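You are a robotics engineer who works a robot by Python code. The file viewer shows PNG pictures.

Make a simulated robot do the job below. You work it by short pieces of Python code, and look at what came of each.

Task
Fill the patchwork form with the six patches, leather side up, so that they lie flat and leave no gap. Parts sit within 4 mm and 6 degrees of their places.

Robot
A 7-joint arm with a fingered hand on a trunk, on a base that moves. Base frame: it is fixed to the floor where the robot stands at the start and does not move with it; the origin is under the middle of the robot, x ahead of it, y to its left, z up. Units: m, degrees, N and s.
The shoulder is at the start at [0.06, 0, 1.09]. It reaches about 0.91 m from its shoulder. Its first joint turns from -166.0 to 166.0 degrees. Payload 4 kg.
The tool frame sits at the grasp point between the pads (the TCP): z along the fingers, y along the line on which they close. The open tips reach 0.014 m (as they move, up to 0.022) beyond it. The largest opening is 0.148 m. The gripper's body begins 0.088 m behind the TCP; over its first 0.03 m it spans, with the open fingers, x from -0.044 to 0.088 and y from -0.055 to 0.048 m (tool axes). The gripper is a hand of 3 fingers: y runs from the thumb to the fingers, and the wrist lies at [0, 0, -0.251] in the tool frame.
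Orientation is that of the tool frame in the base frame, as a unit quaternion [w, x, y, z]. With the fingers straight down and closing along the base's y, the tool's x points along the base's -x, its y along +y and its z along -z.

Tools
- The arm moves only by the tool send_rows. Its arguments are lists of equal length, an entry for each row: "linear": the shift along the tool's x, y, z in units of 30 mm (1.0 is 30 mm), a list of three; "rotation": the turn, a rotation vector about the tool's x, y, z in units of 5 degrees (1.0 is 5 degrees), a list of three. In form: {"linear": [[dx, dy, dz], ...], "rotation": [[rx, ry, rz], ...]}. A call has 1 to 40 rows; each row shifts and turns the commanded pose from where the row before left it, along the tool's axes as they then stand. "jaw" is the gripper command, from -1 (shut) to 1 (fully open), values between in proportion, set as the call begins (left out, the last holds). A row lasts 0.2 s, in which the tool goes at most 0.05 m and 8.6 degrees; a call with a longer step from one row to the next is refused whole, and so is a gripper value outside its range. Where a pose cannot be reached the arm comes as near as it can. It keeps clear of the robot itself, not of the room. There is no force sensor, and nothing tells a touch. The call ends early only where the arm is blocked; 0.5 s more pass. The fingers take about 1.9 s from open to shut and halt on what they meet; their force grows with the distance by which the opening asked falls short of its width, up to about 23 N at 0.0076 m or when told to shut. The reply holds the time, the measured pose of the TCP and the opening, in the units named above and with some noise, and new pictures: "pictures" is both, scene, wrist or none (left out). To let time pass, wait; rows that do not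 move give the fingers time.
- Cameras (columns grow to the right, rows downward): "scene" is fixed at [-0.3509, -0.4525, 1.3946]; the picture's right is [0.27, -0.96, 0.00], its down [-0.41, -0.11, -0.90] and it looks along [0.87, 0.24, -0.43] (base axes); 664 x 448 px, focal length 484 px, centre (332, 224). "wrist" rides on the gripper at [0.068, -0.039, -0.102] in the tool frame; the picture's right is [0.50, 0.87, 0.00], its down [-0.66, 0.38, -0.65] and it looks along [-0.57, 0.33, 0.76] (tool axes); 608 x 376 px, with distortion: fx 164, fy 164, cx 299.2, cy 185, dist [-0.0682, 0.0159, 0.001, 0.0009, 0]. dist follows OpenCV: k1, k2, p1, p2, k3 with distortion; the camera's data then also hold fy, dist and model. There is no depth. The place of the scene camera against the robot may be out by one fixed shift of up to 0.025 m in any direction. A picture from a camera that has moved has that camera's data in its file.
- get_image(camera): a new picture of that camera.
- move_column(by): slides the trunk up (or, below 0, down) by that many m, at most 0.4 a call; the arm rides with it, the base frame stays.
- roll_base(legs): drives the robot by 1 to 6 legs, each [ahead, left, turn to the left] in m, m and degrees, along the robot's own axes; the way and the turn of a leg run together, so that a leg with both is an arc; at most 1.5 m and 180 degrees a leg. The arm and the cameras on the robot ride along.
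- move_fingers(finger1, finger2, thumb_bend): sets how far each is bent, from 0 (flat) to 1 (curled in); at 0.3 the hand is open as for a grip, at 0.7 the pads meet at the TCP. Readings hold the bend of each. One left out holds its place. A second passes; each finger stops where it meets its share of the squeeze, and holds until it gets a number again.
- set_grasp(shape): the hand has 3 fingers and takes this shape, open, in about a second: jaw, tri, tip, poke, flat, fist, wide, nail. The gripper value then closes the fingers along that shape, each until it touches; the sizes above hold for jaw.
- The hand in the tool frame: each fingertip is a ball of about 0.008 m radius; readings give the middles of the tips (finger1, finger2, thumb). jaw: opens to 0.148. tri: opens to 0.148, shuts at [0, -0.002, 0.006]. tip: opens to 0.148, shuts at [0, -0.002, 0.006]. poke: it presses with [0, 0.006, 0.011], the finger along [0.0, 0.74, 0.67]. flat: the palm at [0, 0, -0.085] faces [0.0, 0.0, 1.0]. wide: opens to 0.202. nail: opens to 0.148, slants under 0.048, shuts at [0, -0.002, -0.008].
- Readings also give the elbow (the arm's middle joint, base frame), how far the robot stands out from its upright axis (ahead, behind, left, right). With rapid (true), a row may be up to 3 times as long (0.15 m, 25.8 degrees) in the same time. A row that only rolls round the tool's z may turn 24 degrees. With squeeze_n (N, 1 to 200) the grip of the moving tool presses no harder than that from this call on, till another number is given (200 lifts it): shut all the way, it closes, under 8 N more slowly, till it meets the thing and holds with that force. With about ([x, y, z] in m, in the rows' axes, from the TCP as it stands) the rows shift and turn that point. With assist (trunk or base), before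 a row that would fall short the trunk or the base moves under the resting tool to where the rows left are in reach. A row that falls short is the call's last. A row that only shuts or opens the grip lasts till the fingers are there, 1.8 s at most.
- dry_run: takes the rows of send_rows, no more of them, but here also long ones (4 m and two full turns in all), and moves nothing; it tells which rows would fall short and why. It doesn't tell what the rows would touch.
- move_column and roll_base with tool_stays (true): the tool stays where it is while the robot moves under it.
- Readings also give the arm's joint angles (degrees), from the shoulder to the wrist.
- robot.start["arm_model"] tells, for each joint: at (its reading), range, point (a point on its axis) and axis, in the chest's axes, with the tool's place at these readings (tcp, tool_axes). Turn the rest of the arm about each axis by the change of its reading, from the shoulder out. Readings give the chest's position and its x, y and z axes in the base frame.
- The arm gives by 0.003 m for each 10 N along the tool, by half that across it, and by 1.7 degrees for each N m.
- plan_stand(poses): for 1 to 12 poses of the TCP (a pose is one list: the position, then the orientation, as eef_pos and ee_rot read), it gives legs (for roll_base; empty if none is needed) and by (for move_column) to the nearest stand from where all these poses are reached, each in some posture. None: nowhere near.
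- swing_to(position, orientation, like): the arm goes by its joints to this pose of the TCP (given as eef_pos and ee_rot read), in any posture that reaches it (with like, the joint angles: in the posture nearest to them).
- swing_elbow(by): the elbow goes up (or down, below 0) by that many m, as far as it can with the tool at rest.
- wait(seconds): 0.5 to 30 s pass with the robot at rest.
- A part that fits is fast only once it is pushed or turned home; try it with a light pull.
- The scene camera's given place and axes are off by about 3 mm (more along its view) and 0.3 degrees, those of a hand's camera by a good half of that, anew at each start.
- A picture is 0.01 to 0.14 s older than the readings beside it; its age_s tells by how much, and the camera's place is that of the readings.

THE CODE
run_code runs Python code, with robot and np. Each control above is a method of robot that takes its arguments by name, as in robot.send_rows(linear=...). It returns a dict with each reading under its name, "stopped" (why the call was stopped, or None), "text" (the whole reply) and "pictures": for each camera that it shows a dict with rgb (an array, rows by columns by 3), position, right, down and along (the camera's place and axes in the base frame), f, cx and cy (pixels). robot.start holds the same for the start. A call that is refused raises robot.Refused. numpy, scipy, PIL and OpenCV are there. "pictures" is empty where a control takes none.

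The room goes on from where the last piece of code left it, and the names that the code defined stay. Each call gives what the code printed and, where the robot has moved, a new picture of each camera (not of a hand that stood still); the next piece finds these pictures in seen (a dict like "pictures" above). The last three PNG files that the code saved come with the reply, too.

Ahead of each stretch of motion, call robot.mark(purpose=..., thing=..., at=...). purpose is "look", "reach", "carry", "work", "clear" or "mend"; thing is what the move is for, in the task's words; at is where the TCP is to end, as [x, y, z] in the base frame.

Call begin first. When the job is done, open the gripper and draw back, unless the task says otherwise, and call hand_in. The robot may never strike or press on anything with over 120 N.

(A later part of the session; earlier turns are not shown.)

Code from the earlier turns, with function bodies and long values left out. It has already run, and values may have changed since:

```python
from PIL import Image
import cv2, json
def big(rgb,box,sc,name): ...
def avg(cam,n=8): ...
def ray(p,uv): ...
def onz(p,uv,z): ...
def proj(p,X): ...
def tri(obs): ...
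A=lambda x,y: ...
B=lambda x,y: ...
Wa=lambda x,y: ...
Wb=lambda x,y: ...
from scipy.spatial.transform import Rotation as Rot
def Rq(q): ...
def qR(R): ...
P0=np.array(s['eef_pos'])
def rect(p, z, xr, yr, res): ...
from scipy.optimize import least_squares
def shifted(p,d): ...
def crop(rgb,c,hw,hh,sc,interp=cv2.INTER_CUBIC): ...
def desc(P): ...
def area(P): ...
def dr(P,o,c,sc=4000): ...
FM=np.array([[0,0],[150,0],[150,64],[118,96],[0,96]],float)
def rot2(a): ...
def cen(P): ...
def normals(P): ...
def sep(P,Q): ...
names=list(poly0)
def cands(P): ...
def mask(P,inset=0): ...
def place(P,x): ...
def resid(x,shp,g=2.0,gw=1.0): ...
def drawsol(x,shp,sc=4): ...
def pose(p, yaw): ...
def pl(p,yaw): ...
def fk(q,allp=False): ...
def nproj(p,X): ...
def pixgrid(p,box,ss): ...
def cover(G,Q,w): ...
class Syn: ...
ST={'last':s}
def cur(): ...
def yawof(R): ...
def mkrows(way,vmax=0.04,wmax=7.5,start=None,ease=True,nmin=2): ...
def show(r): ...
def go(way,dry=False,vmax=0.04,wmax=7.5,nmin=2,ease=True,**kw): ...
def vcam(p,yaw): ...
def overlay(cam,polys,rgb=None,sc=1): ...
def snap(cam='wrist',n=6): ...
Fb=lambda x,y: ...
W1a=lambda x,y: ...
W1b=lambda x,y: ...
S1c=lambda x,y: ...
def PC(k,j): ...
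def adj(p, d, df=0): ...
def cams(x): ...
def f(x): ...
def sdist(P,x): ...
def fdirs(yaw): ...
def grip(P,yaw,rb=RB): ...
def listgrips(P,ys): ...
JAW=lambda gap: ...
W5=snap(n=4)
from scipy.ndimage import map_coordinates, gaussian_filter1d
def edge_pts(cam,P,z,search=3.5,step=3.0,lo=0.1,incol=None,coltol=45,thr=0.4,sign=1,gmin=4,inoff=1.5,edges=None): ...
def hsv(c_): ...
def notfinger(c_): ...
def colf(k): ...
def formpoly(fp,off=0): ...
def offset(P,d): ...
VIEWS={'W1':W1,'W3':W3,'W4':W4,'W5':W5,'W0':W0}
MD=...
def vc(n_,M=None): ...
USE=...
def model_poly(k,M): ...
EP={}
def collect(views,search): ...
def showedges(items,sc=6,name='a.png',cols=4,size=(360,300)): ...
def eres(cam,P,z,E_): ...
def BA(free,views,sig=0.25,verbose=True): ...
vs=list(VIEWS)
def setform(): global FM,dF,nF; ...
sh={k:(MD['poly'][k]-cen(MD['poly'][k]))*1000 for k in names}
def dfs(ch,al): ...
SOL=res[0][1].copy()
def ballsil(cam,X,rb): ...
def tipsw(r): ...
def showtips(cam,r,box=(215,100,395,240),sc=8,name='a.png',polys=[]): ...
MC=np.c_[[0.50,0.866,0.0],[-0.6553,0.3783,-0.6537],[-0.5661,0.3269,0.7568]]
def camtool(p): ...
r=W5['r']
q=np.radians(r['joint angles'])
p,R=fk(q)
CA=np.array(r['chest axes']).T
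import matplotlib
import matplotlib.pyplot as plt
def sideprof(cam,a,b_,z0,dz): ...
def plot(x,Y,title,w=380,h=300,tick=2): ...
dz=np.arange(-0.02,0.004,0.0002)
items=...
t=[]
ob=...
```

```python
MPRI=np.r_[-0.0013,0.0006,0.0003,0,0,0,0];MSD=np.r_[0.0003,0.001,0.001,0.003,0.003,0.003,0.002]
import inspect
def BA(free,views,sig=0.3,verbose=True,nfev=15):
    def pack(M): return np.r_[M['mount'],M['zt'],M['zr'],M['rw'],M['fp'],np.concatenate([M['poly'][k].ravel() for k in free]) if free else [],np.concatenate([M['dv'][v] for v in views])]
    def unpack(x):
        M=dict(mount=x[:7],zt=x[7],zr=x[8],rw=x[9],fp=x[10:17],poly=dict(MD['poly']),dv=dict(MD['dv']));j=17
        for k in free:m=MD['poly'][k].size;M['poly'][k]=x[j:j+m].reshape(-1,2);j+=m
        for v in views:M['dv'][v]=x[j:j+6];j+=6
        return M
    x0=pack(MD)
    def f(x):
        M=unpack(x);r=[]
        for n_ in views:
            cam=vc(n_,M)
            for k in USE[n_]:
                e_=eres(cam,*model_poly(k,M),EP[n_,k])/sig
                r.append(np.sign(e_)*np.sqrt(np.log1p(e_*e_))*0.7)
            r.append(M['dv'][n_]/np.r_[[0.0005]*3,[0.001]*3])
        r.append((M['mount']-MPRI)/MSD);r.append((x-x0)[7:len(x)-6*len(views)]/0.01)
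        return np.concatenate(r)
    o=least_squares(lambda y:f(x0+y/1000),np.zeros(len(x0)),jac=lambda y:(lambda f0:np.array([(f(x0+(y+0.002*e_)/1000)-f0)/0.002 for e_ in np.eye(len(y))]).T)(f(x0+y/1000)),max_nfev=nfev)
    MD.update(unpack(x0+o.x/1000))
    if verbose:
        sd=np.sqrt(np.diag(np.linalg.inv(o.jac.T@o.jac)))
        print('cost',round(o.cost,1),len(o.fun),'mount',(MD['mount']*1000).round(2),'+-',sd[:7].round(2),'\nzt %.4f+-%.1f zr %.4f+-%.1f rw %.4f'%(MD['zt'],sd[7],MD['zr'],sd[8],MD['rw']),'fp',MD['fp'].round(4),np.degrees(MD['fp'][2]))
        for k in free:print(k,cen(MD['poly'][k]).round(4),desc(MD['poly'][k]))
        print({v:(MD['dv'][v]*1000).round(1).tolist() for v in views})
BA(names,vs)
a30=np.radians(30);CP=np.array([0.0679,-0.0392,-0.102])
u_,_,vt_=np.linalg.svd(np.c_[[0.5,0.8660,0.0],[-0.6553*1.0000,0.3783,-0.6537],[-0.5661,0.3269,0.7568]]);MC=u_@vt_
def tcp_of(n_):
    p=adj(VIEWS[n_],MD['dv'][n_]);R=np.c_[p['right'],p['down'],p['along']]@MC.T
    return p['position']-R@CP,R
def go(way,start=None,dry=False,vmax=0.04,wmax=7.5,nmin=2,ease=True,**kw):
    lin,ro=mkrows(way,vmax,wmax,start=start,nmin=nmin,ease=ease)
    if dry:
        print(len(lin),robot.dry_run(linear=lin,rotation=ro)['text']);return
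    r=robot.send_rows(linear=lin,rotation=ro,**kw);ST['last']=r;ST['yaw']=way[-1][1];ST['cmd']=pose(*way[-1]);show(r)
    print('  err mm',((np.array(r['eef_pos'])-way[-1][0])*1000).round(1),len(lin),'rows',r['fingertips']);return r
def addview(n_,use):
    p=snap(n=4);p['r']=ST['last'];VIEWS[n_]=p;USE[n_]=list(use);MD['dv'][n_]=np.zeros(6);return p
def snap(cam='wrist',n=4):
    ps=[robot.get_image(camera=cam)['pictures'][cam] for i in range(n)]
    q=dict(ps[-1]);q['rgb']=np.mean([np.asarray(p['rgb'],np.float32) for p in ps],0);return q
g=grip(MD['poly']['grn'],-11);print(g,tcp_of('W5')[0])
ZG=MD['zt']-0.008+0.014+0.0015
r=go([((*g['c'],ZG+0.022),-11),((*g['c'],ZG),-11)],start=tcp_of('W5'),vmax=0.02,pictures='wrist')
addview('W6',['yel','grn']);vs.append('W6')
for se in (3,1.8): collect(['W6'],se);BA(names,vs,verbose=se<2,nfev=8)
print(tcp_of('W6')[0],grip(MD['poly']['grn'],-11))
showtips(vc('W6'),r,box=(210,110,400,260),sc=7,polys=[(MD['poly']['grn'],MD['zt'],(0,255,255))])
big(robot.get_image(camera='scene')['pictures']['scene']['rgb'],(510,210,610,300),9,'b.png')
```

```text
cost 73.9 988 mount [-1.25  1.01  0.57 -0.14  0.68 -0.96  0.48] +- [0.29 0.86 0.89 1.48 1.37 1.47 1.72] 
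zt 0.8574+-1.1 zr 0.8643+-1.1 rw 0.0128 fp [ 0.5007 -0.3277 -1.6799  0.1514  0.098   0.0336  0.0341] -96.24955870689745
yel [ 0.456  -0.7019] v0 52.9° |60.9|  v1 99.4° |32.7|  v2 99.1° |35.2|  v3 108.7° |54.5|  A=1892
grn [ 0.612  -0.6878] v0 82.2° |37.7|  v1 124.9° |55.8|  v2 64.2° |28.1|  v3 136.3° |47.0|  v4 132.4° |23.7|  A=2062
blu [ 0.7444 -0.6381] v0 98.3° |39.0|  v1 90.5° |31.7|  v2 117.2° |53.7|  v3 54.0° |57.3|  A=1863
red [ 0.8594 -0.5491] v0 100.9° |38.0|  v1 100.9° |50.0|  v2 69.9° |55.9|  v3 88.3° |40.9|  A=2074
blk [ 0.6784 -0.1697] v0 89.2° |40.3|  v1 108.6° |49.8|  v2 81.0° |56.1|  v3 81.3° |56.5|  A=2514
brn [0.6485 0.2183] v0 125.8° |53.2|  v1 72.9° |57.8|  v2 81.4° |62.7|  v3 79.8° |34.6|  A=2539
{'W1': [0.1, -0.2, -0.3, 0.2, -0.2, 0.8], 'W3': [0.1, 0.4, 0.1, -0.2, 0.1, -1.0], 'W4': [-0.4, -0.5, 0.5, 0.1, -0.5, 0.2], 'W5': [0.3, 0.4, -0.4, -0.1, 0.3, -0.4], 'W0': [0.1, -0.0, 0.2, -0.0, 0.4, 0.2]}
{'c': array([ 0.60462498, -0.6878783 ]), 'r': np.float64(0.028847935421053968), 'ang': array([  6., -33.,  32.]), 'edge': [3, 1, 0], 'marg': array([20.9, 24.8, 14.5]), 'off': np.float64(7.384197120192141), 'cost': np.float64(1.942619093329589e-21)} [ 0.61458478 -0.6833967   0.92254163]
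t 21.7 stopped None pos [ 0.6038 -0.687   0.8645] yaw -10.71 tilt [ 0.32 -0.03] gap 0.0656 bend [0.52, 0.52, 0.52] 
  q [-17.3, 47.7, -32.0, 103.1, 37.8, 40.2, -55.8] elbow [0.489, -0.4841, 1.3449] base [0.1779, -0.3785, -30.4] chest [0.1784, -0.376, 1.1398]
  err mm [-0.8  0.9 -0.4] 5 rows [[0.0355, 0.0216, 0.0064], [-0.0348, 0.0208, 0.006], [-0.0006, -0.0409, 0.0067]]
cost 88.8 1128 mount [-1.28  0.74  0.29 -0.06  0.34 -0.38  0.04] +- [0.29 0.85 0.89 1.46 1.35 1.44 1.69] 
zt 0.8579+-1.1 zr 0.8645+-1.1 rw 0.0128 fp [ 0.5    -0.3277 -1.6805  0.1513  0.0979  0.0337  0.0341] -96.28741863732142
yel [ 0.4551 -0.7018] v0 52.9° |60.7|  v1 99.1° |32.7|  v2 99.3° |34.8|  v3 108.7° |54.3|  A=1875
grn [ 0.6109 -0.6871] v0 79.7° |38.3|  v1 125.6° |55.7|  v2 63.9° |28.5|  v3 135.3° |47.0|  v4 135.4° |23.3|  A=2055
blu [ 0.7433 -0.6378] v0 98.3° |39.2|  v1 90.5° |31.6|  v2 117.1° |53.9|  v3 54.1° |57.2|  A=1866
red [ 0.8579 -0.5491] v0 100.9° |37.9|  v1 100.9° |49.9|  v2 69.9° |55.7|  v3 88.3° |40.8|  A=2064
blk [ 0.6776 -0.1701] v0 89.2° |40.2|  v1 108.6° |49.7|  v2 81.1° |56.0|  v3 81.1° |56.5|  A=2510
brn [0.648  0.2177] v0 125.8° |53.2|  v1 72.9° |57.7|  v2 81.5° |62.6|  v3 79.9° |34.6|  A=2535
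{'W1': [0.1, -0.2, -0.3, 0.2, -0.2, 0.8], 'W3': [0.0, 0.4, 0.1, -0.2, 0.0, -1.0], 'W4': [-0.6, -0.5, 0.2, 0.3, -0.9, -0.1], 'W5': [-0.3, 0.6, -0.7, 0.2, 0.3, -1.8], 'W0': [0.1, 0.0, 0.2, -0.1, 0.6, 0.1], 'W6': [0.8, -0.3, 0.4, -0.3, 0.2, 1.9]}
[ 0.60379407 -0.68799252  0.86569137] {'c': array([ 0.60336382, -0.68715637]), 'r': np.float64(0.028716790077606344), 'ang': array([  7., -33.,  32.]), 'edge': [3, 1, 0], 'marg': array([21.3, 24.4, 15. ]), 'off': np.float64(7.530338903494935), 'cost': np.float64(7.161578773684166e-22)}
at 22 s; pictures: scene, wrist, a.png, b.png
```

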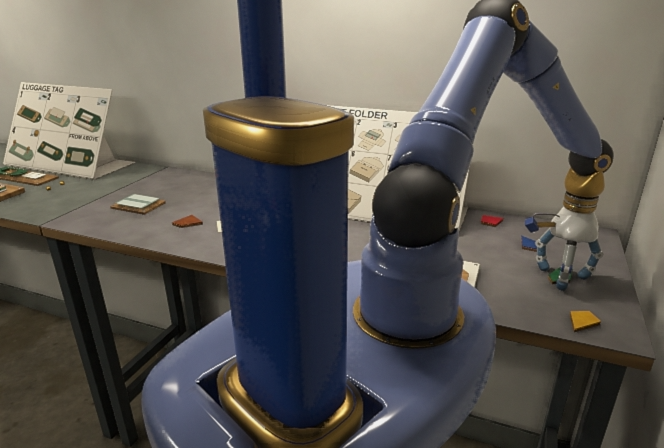

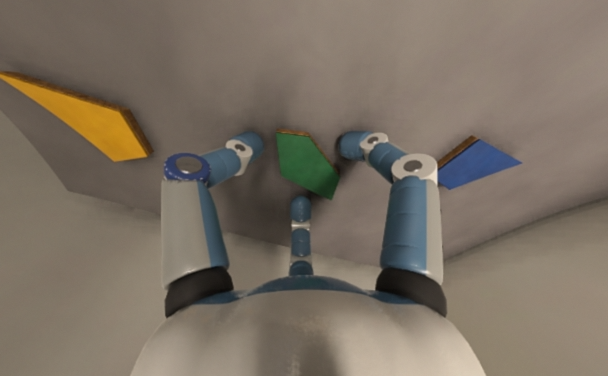

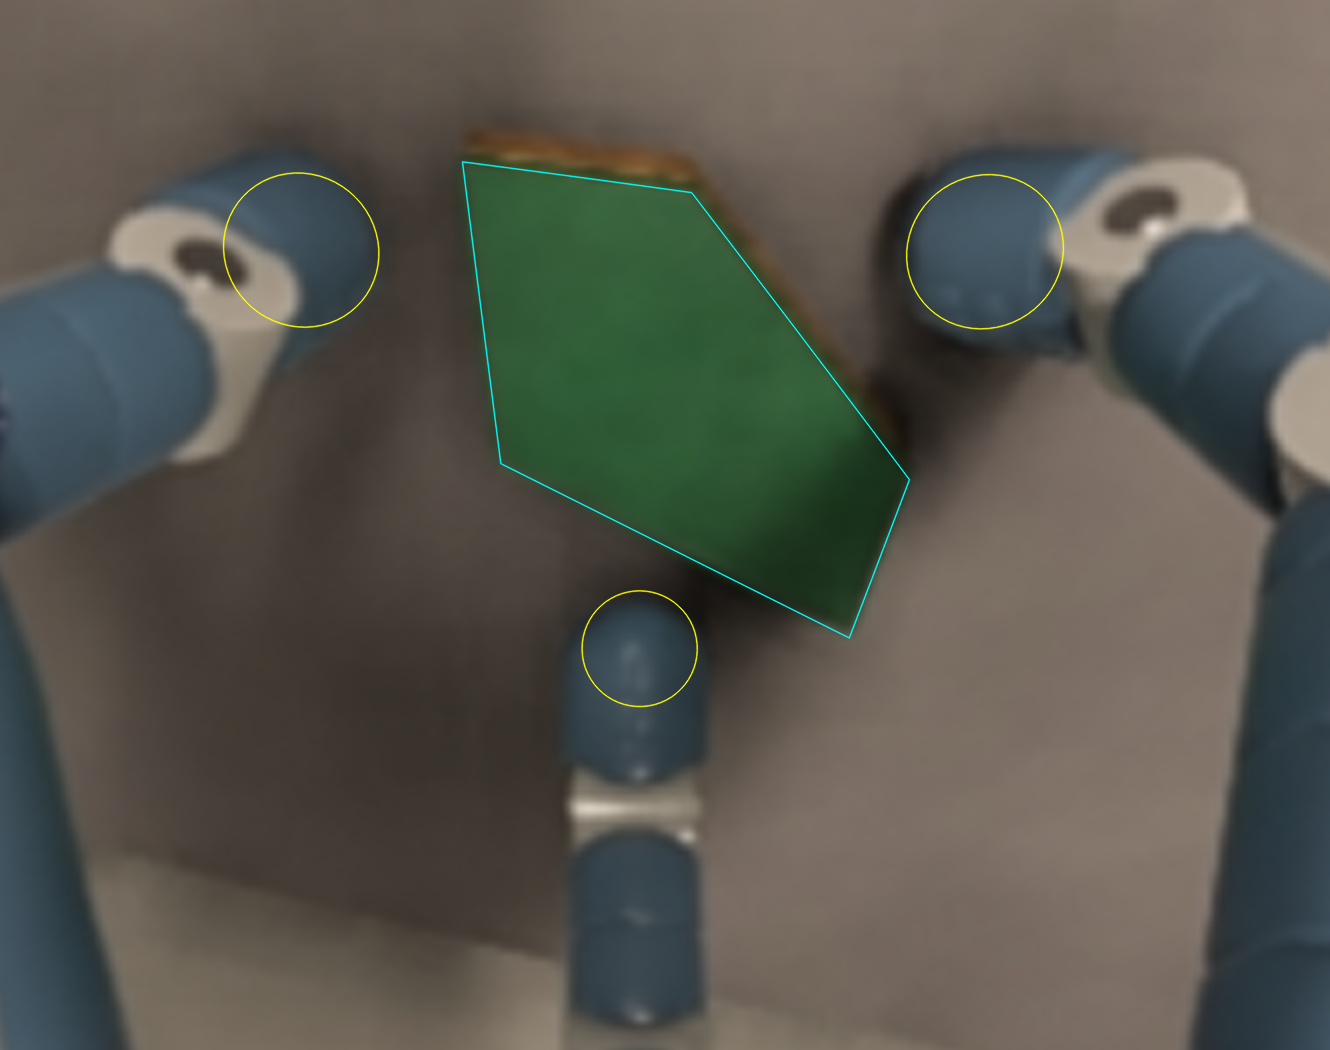

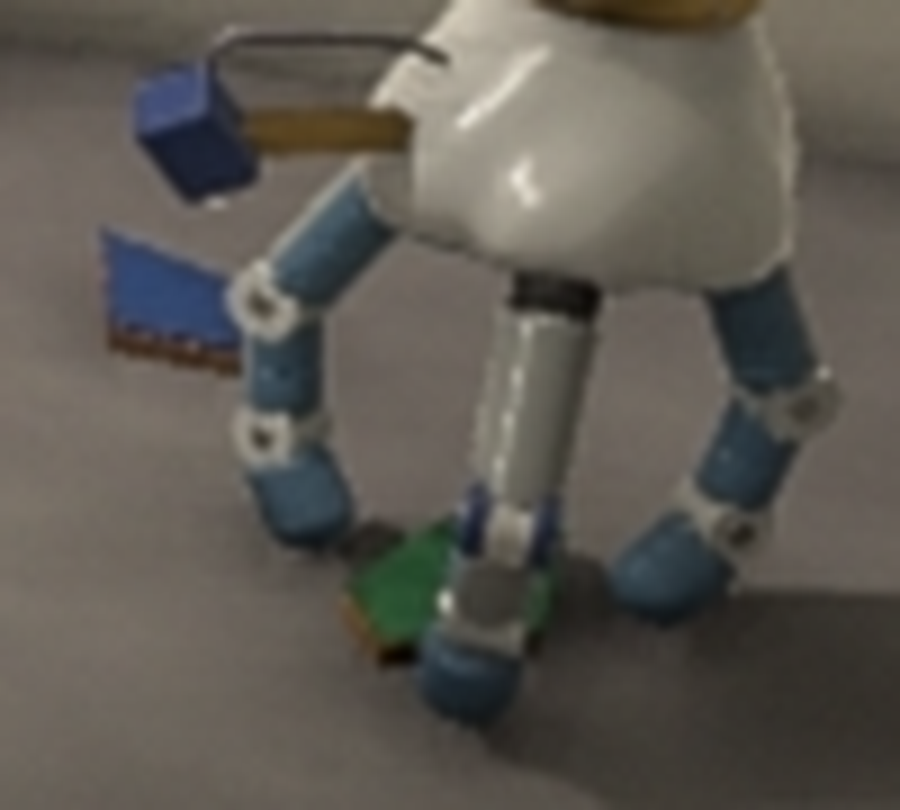

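```python
def grab(sq=6,**kw):
    r=robot.send_rows(linear=[[0,0,0]],rotation=[[0,0,0]],jaw=-1,squeeze_n=sq,**kw);ST['last']=r;show(r);print(r['fingertips']);return r
r=grab(6,pictures='wrist')
addview('W7',['yel','grn'])
showtips(vc('W7'),r,box=(210,110,400,260),sc=7,polys=[(MD['poly']['grn'],MD['zt'],(0,255,255))])
print(r['text'])
```

```text
t 22.4 stopped None pos [ 0.6046 -0.6869  0.8649] yaw -10.71 tilt [ 0.16 -0.02] gap 0.0493 bend [0.56, 0.56, 0.57] 
  q [-17.3, 47.6, -32.1, 103.1, 37.7, 40.3, -55.7] elbow [0.489, -0.4841, 1.3449] base [0.1779, -0.3785, -30.5] chest [0.1785, -0.376, 1.1397]
[[0.029, 0.017, 0.0057], [-0.0303, 0.0167, 0.006], [0.0003, -0.0332, 0.0063]]
t: 22.4
eef_pos: [0.6046, -0.6869, 0.8649]
ee_rot: [0.001, 0.77, 0.638, 0.001]
finger_gap: 0.0493
shape: jaw
bend: [0.56, 0.56, 0.57]
fingertips: [[0.029, 0.017, 0.0057], [-0.0303, 0.0167, 0.006], [0.0003, -0.0332, 0.0063]]
joint angles: [-17.3, 47.6, -32.1, 103.1, 37.7, 40.3, -55.7]
elbow: [0.489, -0.4841, 1.3449]
joints allow a turn about the tool's z of: [250.0, -190.0]
trunk travel left (down, up): [-0.576, 0.014]
robot x, y, heading: [0.1779, -0.3785, -30.5]
stands out: [0.585, 0.345, 0.318, 0.305]
chest position: [0.1785, -0.376, 1.1397]
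chest axes: [[0.8638, -0.5039, 0.0002], [0.5039, 0.8638, -0.0001], [-0.0001, 0.0001, 1.0]]
at 22 s; pictures: scene, wrist, a.png
```

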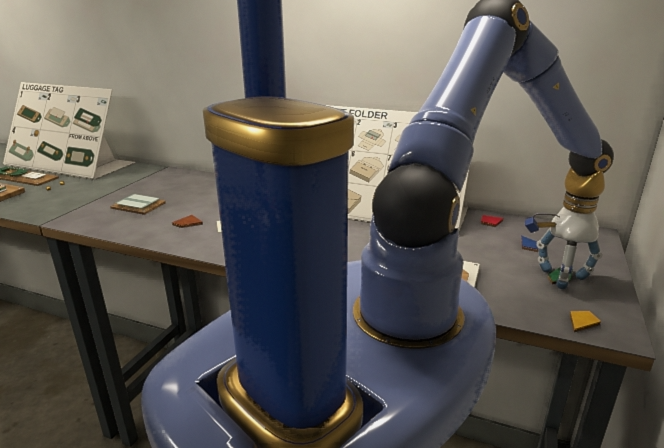

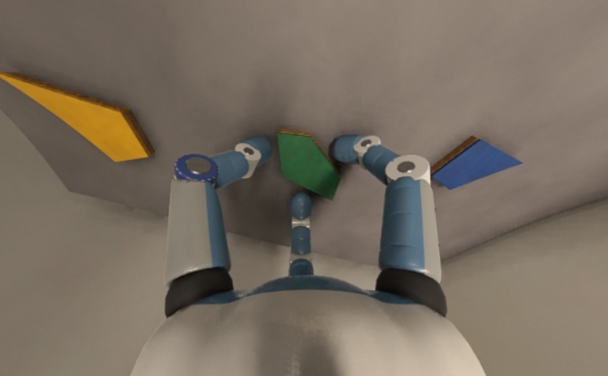

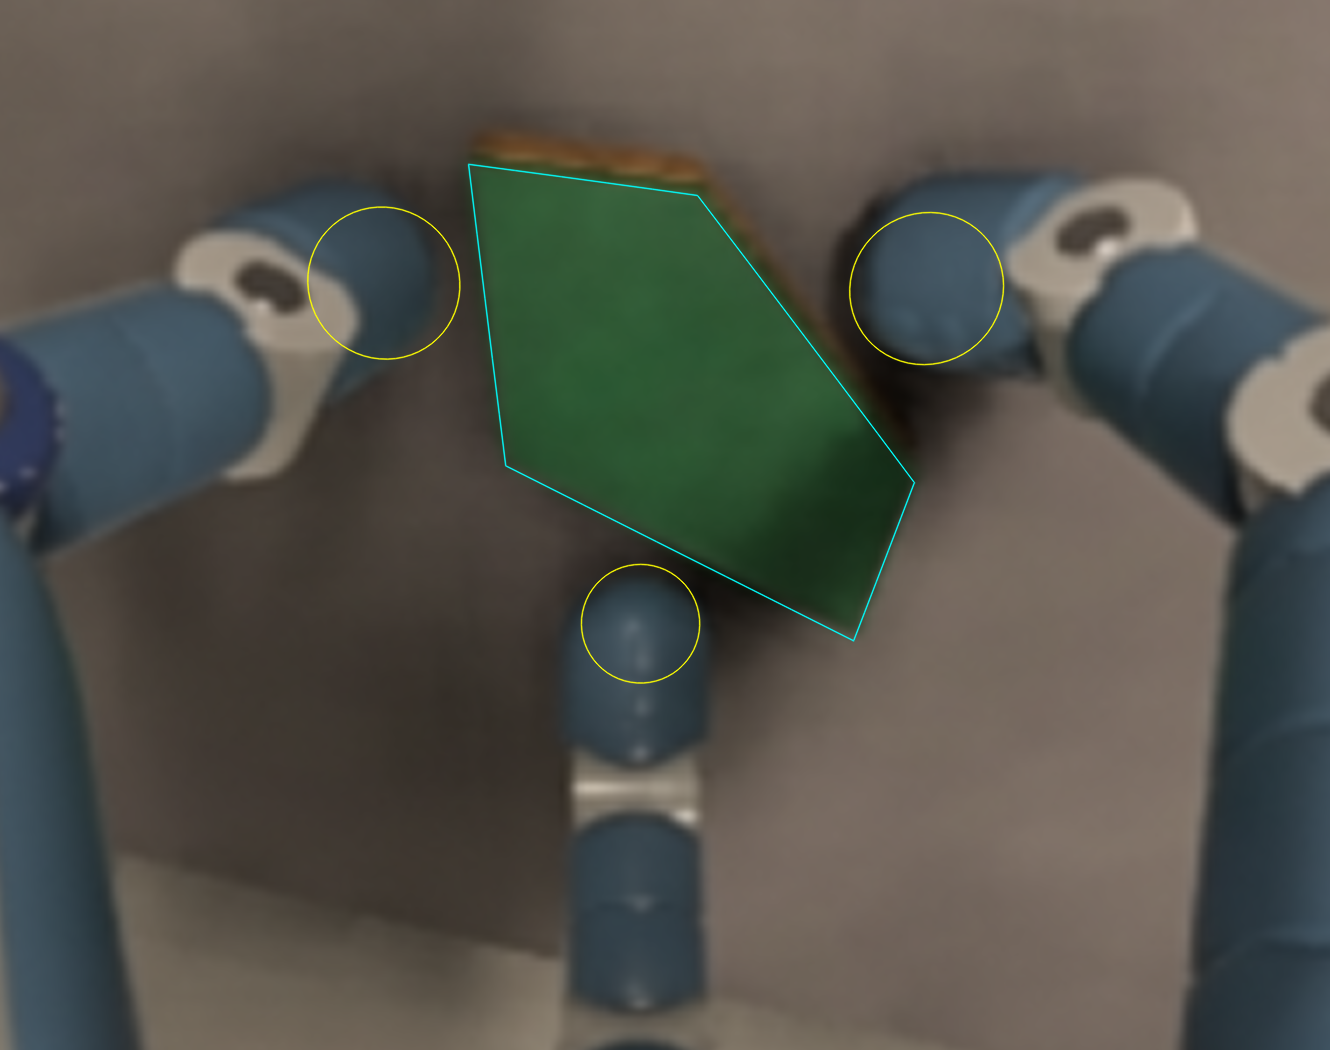

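```python
p=snap();print(p['position'],p['age_s'],W5['position'],VIEWS['W7']['position'])
print(np.abs(p['rgb']-VIEWS['W7']['rgb']).mean())
big(p['rgb'],(210,110,400,260),7,'a.png')
```

```text
[ 0.5768 -0.614   0.9674] 0.113 [ 0.5851 -0.6105  1.0238] [ 0.5768 -0.614   0.9674]
1.6835266
at 22 s; pictures: a.png
```

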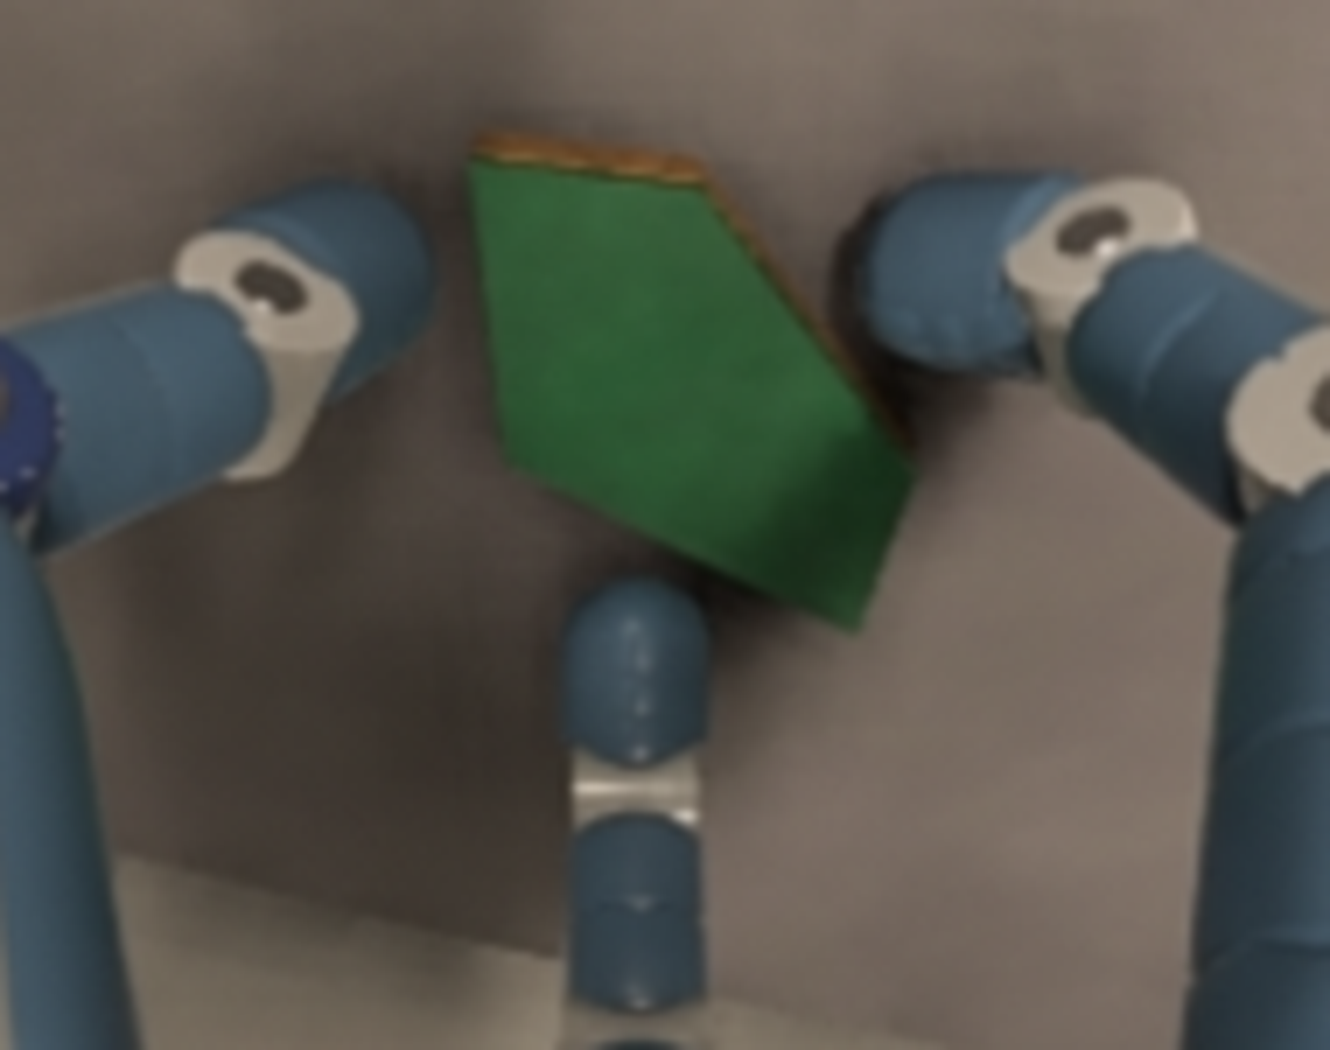

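```python
r=robot.wait(seconds=0.5);ST['last']=r;show(r);print(r['fingertips'])
addview('W7',['yel','grn'])
showtips(vc('W7'),r,box=(210,110,400,260),sc=7,polys=[(MD['poly']['grn'],MD['zt'],(0,255,255))])
```

```text
t 22.9 stopped None pos [ 0.6044 -0.6866  0.866 ] yaw -10.62 tilt [0.1  0.23] gap 0.0341 bend [0.59, 0.59, 0.61] 
  q [-17.4, 47.7, -32.2, 102.9, 37.5, 40.6, -55.4] elbow [0.489, -0.4841, 1.3449] base [0.1779, -0.3785, -30.5] chest [0.178, -0.3756, 1.1391]
[[0.0236, 0.0143, 0.0063], [-0.0248, 0.014, 0.0062], [0.0003, -0.0262, 0.0073]]
at 23 s; pictures: scene, wrist, a.png
```

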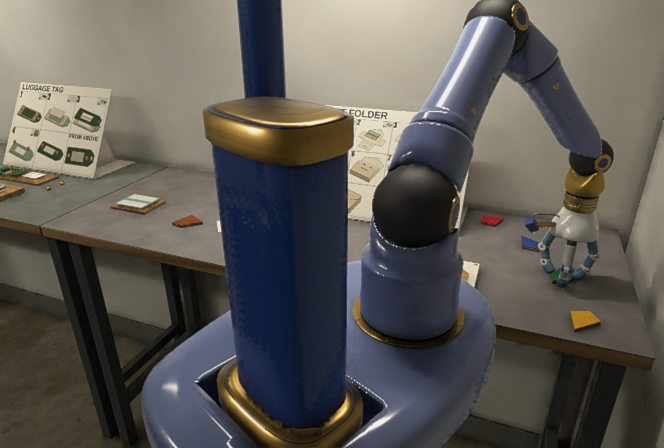

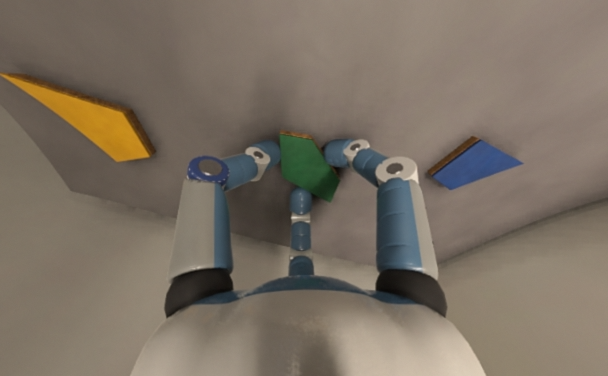

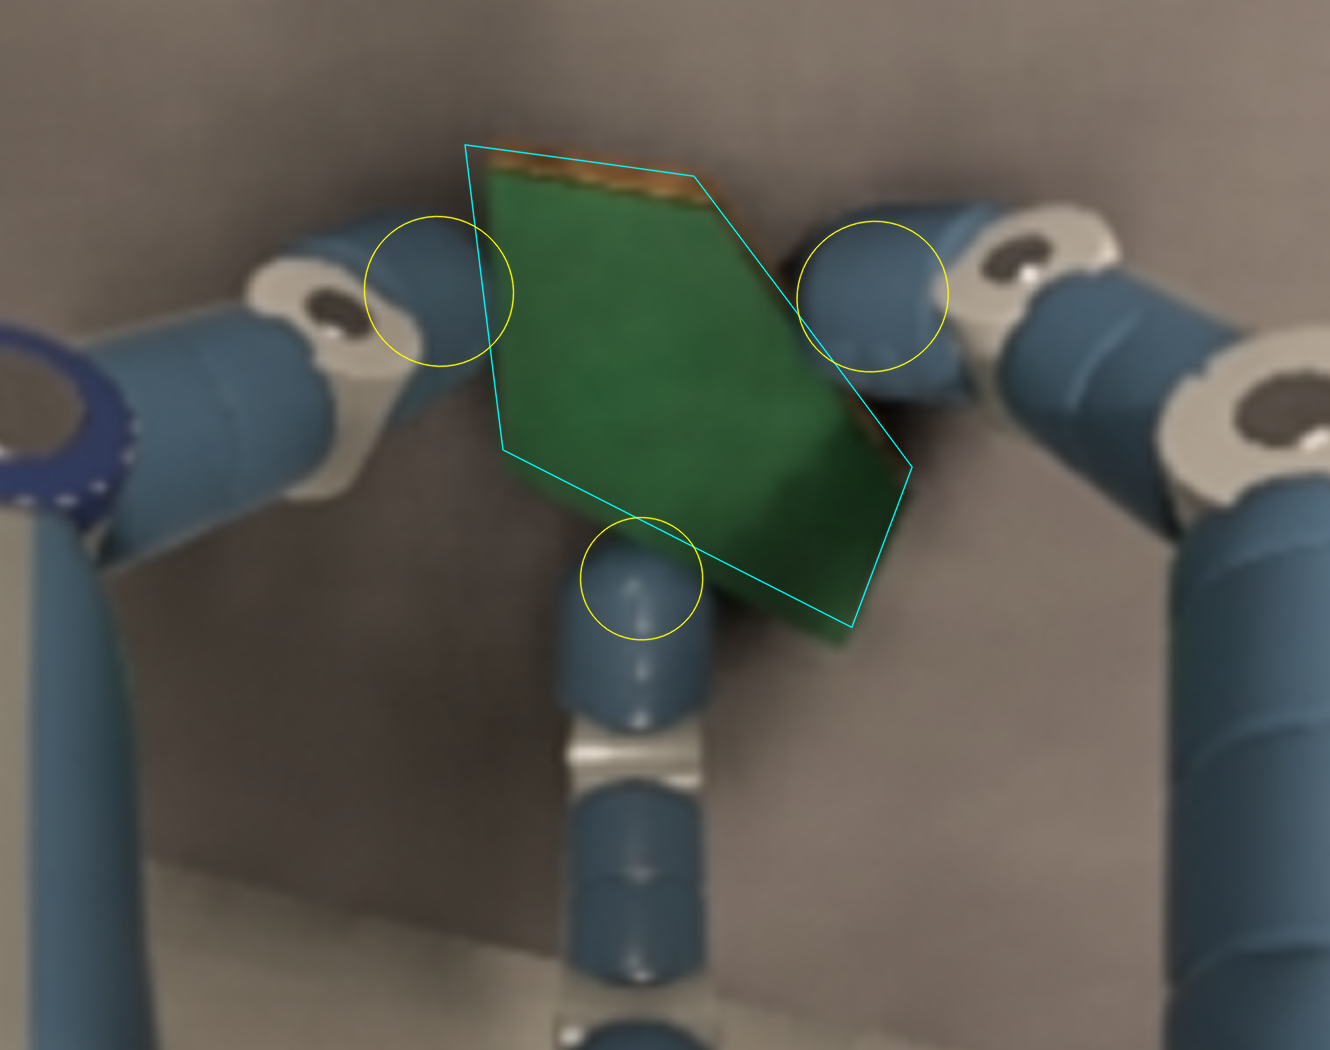

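```python
def target(k,sol=None):
    i=names.index(k);x=(SOL if sol is None else sol)[3*i:3*i+3]
    return (place(sh[k],x)/1000)@rot2(MD['fp'][2]).T+MD['fp'][:2]
tg=cen(target('grn'))
robot.mark(purpose="carry",thing="green patch",at=[float(tg[0]),float(tg[1]),0.878])
p,R=ST['cmd']
r=go([(p+[0,0,0.025],-11)],start=ST['cmd'],vmax=0.009,pictures='wrist')
addview('W8',['yel'])
showtips(vc('W8'),r,box=(210,110,400,260),sc=7)
```

```text
t 24.4 stopped None pos [ 0.6039 -0.6873  0.8876] yaw -10.55 tilt [0.25 0.06] gap 0.0372 bend [0.59, 0.61, 0.61] 
  q [-18.4, 45.0, -33.7, 103.2, 35.6, 42.7, -54.1] elbow [0.4816, -0.4772, 1.357] base [0.1779, -0.3785, -30.5] chest [0.1785, -0.3758, 1.1391]
  err mm [-0.7  0.6 -2.3] 5 rows [[0.0244, 0.0139, 0.0056], [-0.0228, 0.0129, 0.0058], [0.0006, -0.0237, 0.0054]]
at 24 s; pictures: scene, wrist, a.png
```

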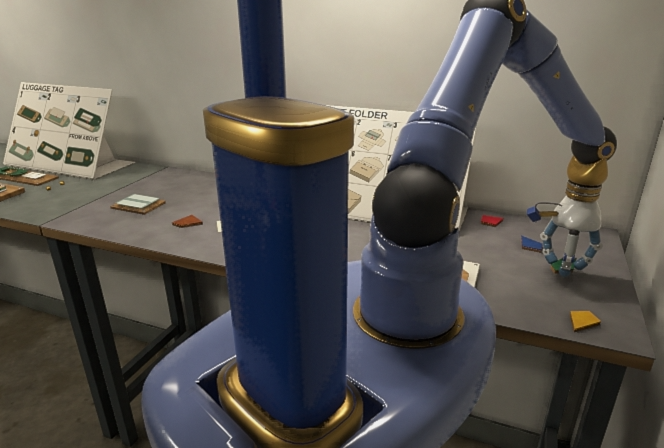

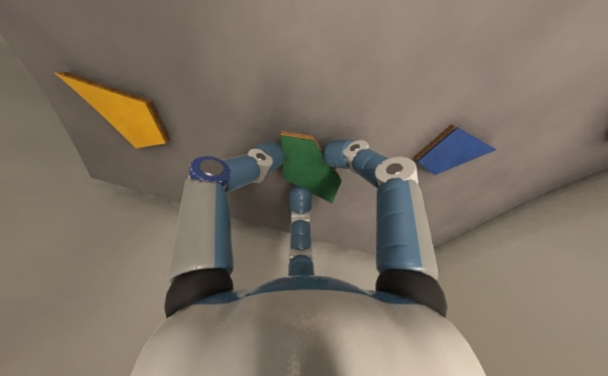

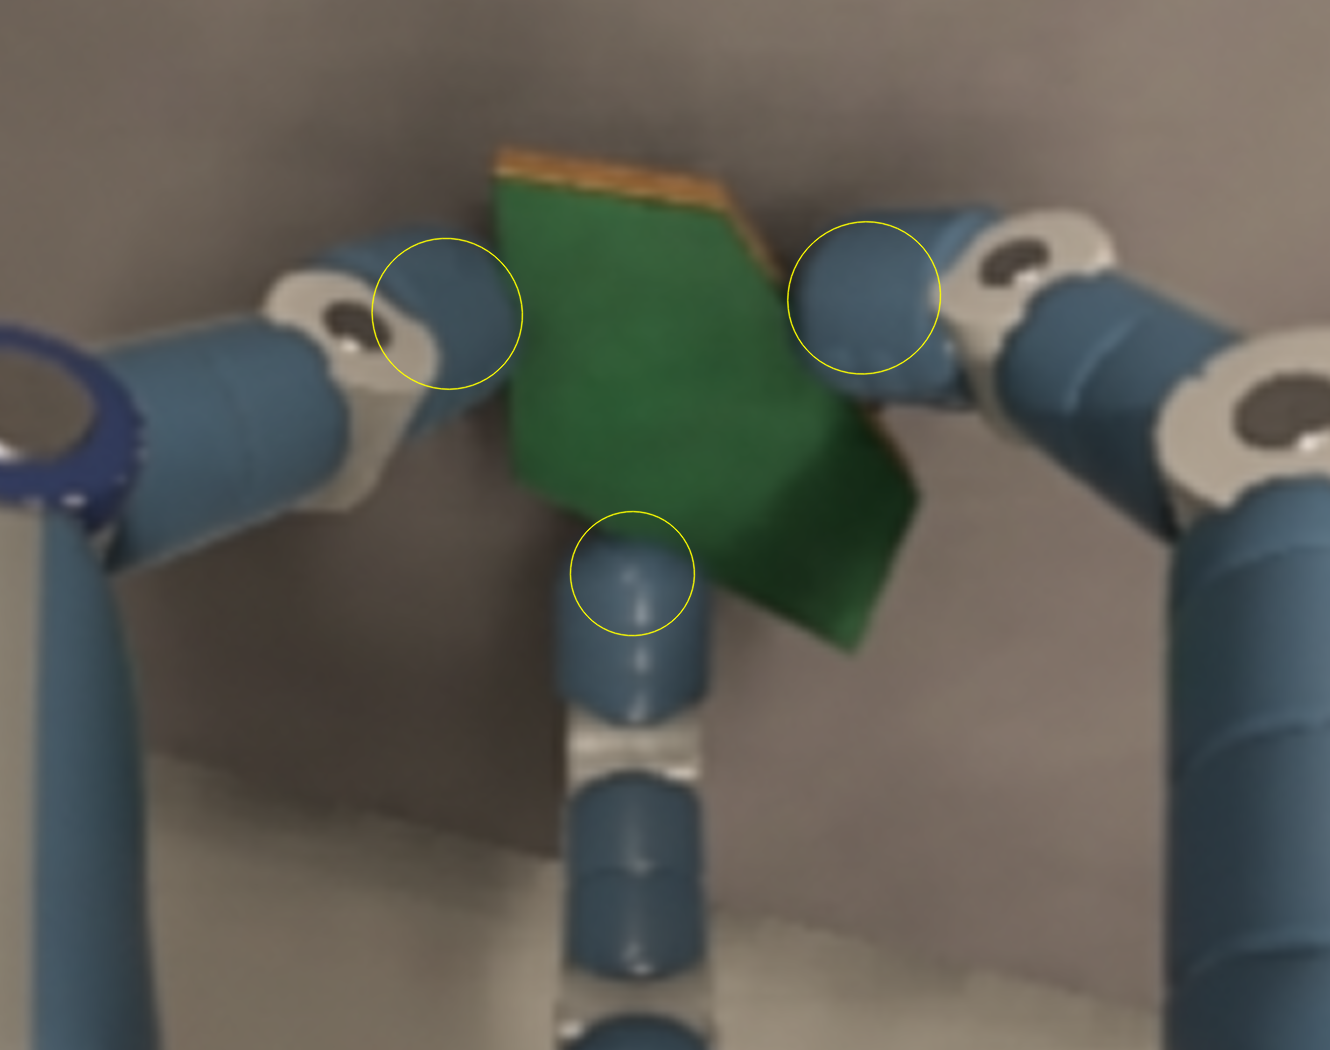

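```python
def cam_in(cam,R,t):
    q=dict(cam);q['position']=R.T@(cam['position']-t)
    for k in('right','down','along'):q[k]=R.T@cam[k]
    return q
def fit6(cam,k,R,t,searches=(5,2.5,1.6),tsd=0.06,zsd=0.003,verbose=True,P=None):
    P=sh[k]/1000 if P is None else P;R_,t_=R.copy(),np.array(t,float);x=np.zeros(6)
    def T(x): return Rot.from_rotvec(x[3:]).as_matrix()@R_,t_+x[:3]
    for se in searches:
        E_=edge_pts(cam_in(cam,*T(x)),P,0,search=se,step=2,lo=0.07,incol=colf(k));sig=0.8 if se>3 else 0.25
        def f(y):
            e_=eres(cam_in(cam,*T(y/1000)),P,0,E_)/sig
            return np.r_[np.sign(e_)*np.sqrt(np.log1p(e_*e_))*0.7,y/1000/[.01,.01,zsd,tsd,tsd,.2]]
        o=least_squares(f,x*1000+1e-3);x=o.x/1000
    R,t=T(x);sd=np.sqrt(np.diag(np.linalg.inv(o.jac.T@o.jac)))
    if verbose:print(k,'n',np.bincount(E_[:,0].astype(int),minlength=len(P)),'med px %.2f'%np.median(np.abs(eres(cam_in(cam,R,t),P,0,E_))),'t',t.round(4),'rot %.2f'%np.degrees(np.arctan2(R[1,0],R[0,0])),'tilt',np.degrees(R[:2,2]).round(1),'sd',sd.round(1))
    ST['E']=E_
    return R,t
def showfit(cam,k,R,t,others=[],box=(200,90,410,260),sc=6.5,name='a.png'):
    im=overlay(cam,others,sc=sc);im=overlay(cam_in(cam,R,t),[(sh[k]/1000,0,(0,255,255))],rgb=im.astype(np.float32),sc=1) if False else im
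    X=np.c_[sh[k]/1000,np.zeros(len(sh[k]))]@R.T+t
    cv2.polylines(im,[((proj(cam,X)*sc-.5)*16).astype(np.int32)],True,(0,255,255),1,cv2.LINE_AA,4)
    for e_,u,v in ST['E']:cv2.circle(im,(int(u*sc),int(v*sc)),1,(255,0,255),-1)
    Image.fromarray(im[int(box[1]*sc):int(box[3]*sc),int(box[0]*sc):int(box[2]*sc)]).save(name)
def resolve():
    global sh,SOL
    setform();sh={k:(MD['poly'][k]-cen(MD['poly'][k]))*1000 for k in names}
    o=least_squares(resid2,SOL);SOL=o.x;return o
# edges that face each other (patch, edge) or the rim ('F', edge)
ADJ=[('blk',0,'F',4),('blk',3,'F',3),('blk',2,'yel',2),('blk',1,'red',1),('red',2,'F',4),('red',3,'F',0),('red',0,'brn',1),('yel',1,'F',3),('yel',0,'grn',0),('yel',3,'brn',0),('brn',2,'F',0),('brn',3,'blu',3),('blu',0,'F',0),('blu',1,'F',1),('blu',2,'grn',1),('grn',2,'F',1),('grn',3,'F',2),('grn',4,'F',3),('yel',0,'blu',3),('blk',2,'brn',1)]
def gaps(Q):
    out=[]
    for a,i,b_,j in ADJ:
        A_=Q[a];B_=FM if b_=='F' else Q[b_];n_=normals(B_)[j]*(-1 if b_=='F' else 1)
        e0,e1=A_[i],A_[(i+1)%len(A_)];f0,f1=B_[j],B_[(j+1)%len(B_)];d=(e1-e0)/np.linalg.norm(e1-e0)
        t=np.clip(sorted([(f0-e0)@d,(f1-e0)@d]),0,np.linalg.norm(e1-e0))
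        out.append([(e0+d*tt-f0)@n_ for tt in t])
    return np.array(out)
def resid2(x):
    G=gaps({k:place(sh[k],x[3*i:3*i+3]) for i,k in enumerate(names)})
    return (G-np.array([[1.2 if a[2]=='F' else 2.0] for a in ADJ])).ravel()
USE['W6']=['yel','grn','blu'];USE['W8']=['yel','blu'];vs.append('W8')
for se in (3,1.6): collect(['W5','W6','W8'],se);BA(names,vs,verbose=se<2,nfev=8)
resolve();G=gaps({k:place(sh[k],SOL[3*i:3*i+3]) for i,k in enumerate(names)})
for a,g_ in zip(ADJ,G):print(a,g_.round(1),end='; ')
print()
p8,R8=tcp_of('W8');p6,_=tcp_of('W6')
Rg,tg_=fit6(vc('W8'),'grn',np.eye(3),np.r_[cen(MD['poly']['grn']),MD['zt']]+p8-p6)
print('in tool',R8.T@(tg_-p8));showfit(vc('W8'),'grn',Rg,tg_)
```

```text
cost 106.1 1313 mount [-1.3   0.8   0.3   0.81  0.43 -0.59  0.28] +- [0.29 0.84 0.88 1.41 1.33 1.42 1.69] 
zt 0.8574+-1.1 zr 0.8642+-1.1 rw 0.0128 fp [ 0.5    -0.3278 -1.6802  0.1515  0.098   0.0337  0.0341] -96.27060338107096
yel [ 0.4553 -0.7024] v0 52.9° |60.6|  v1 99.3° |32.7|  v2 99.2° |34.8|  v3 108.7° |54.3|  A=1874
grn [ 0.6111 -0.6876] v0 79.8° |38.3|  v1 125.5° |55.6|  v2 64.0° |28.4|  v3 135.3° |47.1|  v4 135.3° |23.3|  A=2052
blu [ 0.7437 -0.6374] v0 99.1° |40.5|  v1 91.8° |32.4|  v2 114.1° |56.3|  v3 55.0° |57.7|  A=1986
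red [ 0.8579 -0.5499] v0 100.9° |38.0|  v1 103.6° |50.9|  v2 67.1° |58.5|  v3 88.4° |40.8|  A=2132
blk [ 0.6778 -0.1699] v0 89.3° |40.2|  v1 108.5° |49.7|  v2 81.1° |56.1|  v3 81.1° |56.5|  A=2512
brn [0.648  0.2181] v0 125.9° |53.3|  v1 72.8° |57.8|  v2 81.6° |62.7|  v3 79.7° |34.6|  A=2537
{'W1': [0.2, -0.2, -0.3, 0.2, -0.1, 0.8], 'W3': [0.1, 0.4, 0.1, -0.2, 0.1, -0.9], 'W4': [-0.7, -0.4, 0.5, 0.2, -1.0, -0.3], 'W5': [-0.3, 0.6, -0.3, 0.1, 0.8, -2.7], 'W0': [0.1, -0.0, 0.2, -0.1, 0.5, 0.1], 'W6': [0.9, -0.2, 1.0, -0.3, 0.3, 1.6], 'W8': [-0.2, -0.1, -1.3, 0.1, -0.7, 1.3]}
('blk', 0, 'F', 4) [1.4 1.2]; ('blk', 3, 'F', 3) [1.  0.1]; ('blk', 2, 'yel', 2) [1.8 1.3]; ('blk', 1, 'red', 1) [-0.   2.7]; ('red', 2, 'F', 4) [0.6 1.6]; ('red', 3, 'F', 0) [-0.4  1.4]; ('red', 0, 'brn', 1) [1.9 2.4]; ('yel', 1, 'F', 3) [1.5 1.6]; ('yel', 0, 'grn', 0) [2.3 1.9]; ('yel', 3, 'brn', 0) [2.9 1.5]; ('brn', 2, 'F', 0) [1.8 1.2]; ('brn', 3, 'blu', 3) [2.2 2.4]; ('blu', 0, 'F', 0) [0.8 1. ]; ('blu', 1, 'F', 1) [1.7 0.8]; ('blu', 2, 'grn', 1) [1.7 1.7]; ('grn', 2, 'F', 1) [1.1 1.3]; ('grn', 3, 'F', 2) [1.  1.3]; ('grn', 4, 'F', 3) [1.  0.9]; ('yel', 0, 'blu', 3) [1.6 1.6]; ('blk', 2, 'brn', 1) [2.4 2.1]; 
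grn n [ 9 14 10  8 14] med px 0.08 t [ 0.6136 -0.6885  0.8817] rot -2.06 tilt [1.6 2. ] sd [ 0.2  0.3  0.6 14.  10.4  4.2]
in tool [0.00177805 0.00938058 0.00691657]
at 24 s; pictures: a.png
```

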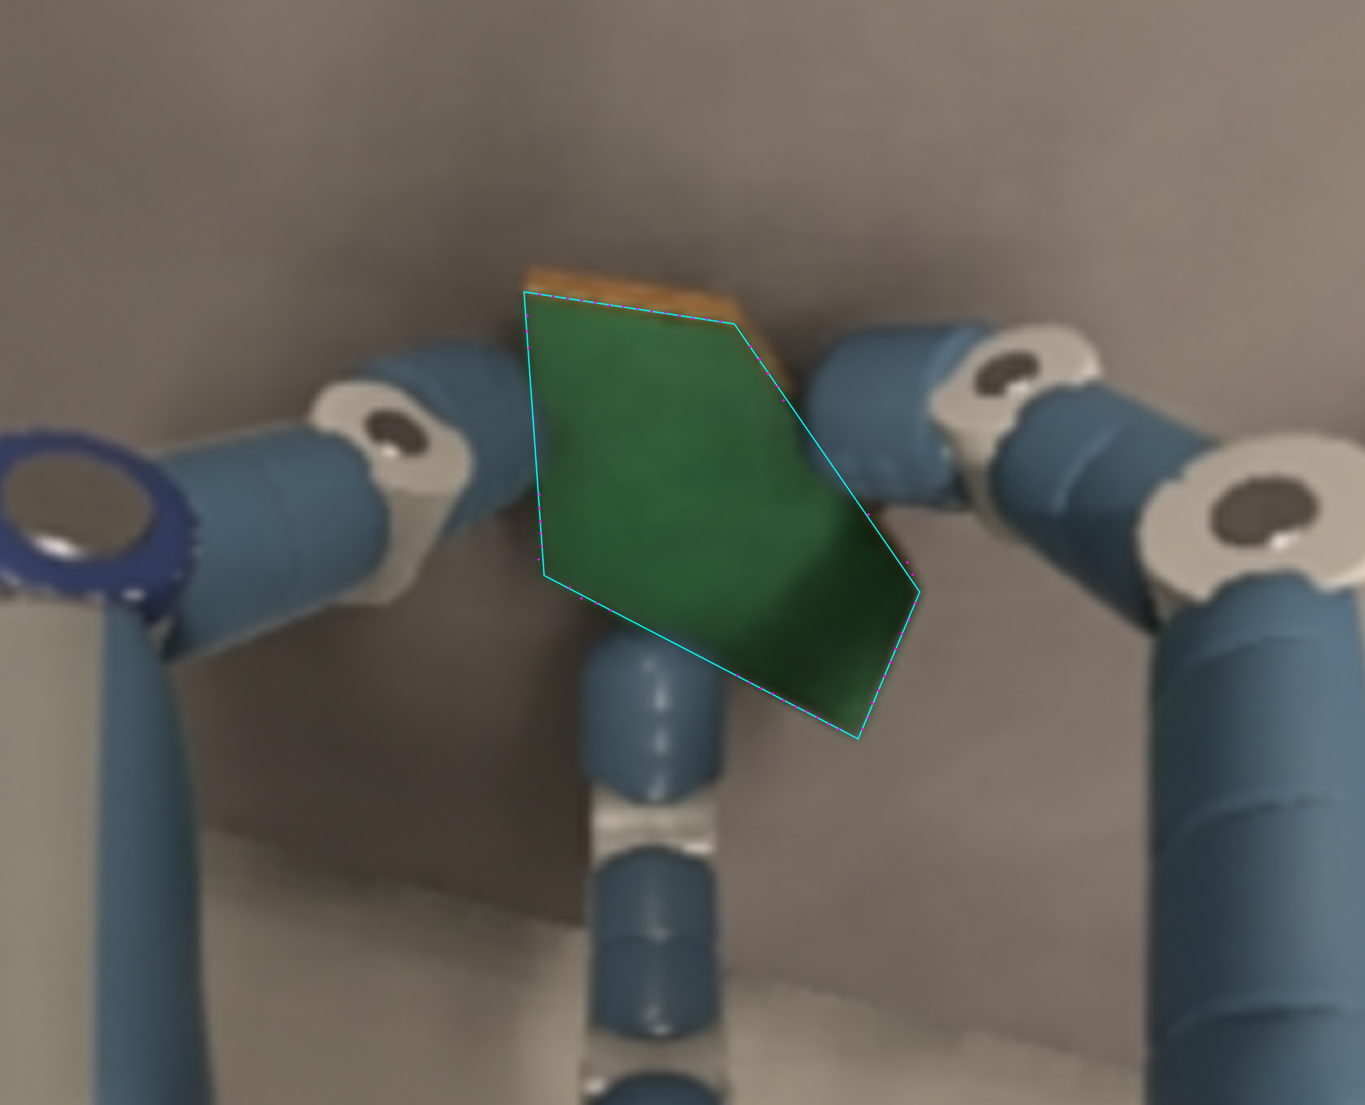

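```python
def tgt_pose(k):
    i=names.index(k);x=SOL[3*i:3*i+3]
    return rot2(MD['fp'][2])@x[1:]/1000+MD['fp'][:2],np.degrees(x[0]+MD['fp'][2])
def wrap(a): return (a+180)%360-180
def hand_for(k,Rp,tp_,pt,Rt,yawnear,shift=(0,0),tp2=None):
    """TCP xy and yaw that bring the held patch (pose Rp,tp_ while the tool is at pt,Rt) to its place"""
    c_,a=tgt_pose(k) if tp2 is None else tp2
    Rl=Rt.T@Rp;tl=Rt.T@(tp_-pt)+Rl@[0,0,-0.006]   # near the underside of the patch
    R0_=pose((0,0,0),0)[1];X=R0_@Rl;a0=np.degrees(np.arctan2(X[1,0]-X[0,1],X[0,0]+X[1,1]))
    yaw=yawnear+wrap(a-a0-yawnear);R=pose((0,0,0),yaw)[1]
    return c_+np.array(shift)-(R@tl)[:2],yaw
xy,yw=hand_for('grn',Rg,tg_,p8,R8,-116);print(xy,yw)
ZP=MD['zr']+0.0145
HOLD=dict(k='grn',R=R8.T@Rg,t=R8.T@(tg_-p8))
way=[((0.597,-0.655,0.905),-25),((xy[0]+0.003,xy[1]-0.02,0.905),yw+8),((*xy,ZP+0.006),yw)]
go(way,start=(p8,R8),dry=True)
robot.mark(purpose="carry",thing="green patch",at=[float(xy[0]),float(xy[1]),float(ZP)])
r=go(way,start=(p8,R8),pictures='wrist')
addview('W9',['in','out']);vs.append('W9')
Image.fromarray(overlay(vc('W9'),[(formpoly(MD['fp']),MD['zr'],(255,0,255))],sc=2.4)).save('a.png')
```

```text
[ 0.55760717 -0.44788487] -116.25370050441035
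17 every row is in reach
fingertips at the last pose, as now bent (base frame): [[0.573, -0.469, 0.879], [0.532, -0.447, 0.88], [0.569, -0.424, 0.88]]
t 28.2 stopped None pos [ 0.5567 -0.4457  0.8853] yaw -116.24 tilt [-0.33  0.08] gap 0.0362 bend [0.59, 0.6, 0.61] 
  q [-71.0, 41.0, -55.0, 133.1, 60.9, 37.9, 54.8] elbow [0.4285, -0.2716, 1.3788] base [0.1779, -0.3785, -30.5] chest [0.1789, -0.3752, 1.1388]
  err mm [-0.9  2.2  0.6] 17 rows [[0.0244, 0.0139, 0.0056], [-0.0221, 0.0137, 0.0063], [0.0006, -0.0241, 0.0053]]
at 28 s; pictures: scene, wrist, a.png
```

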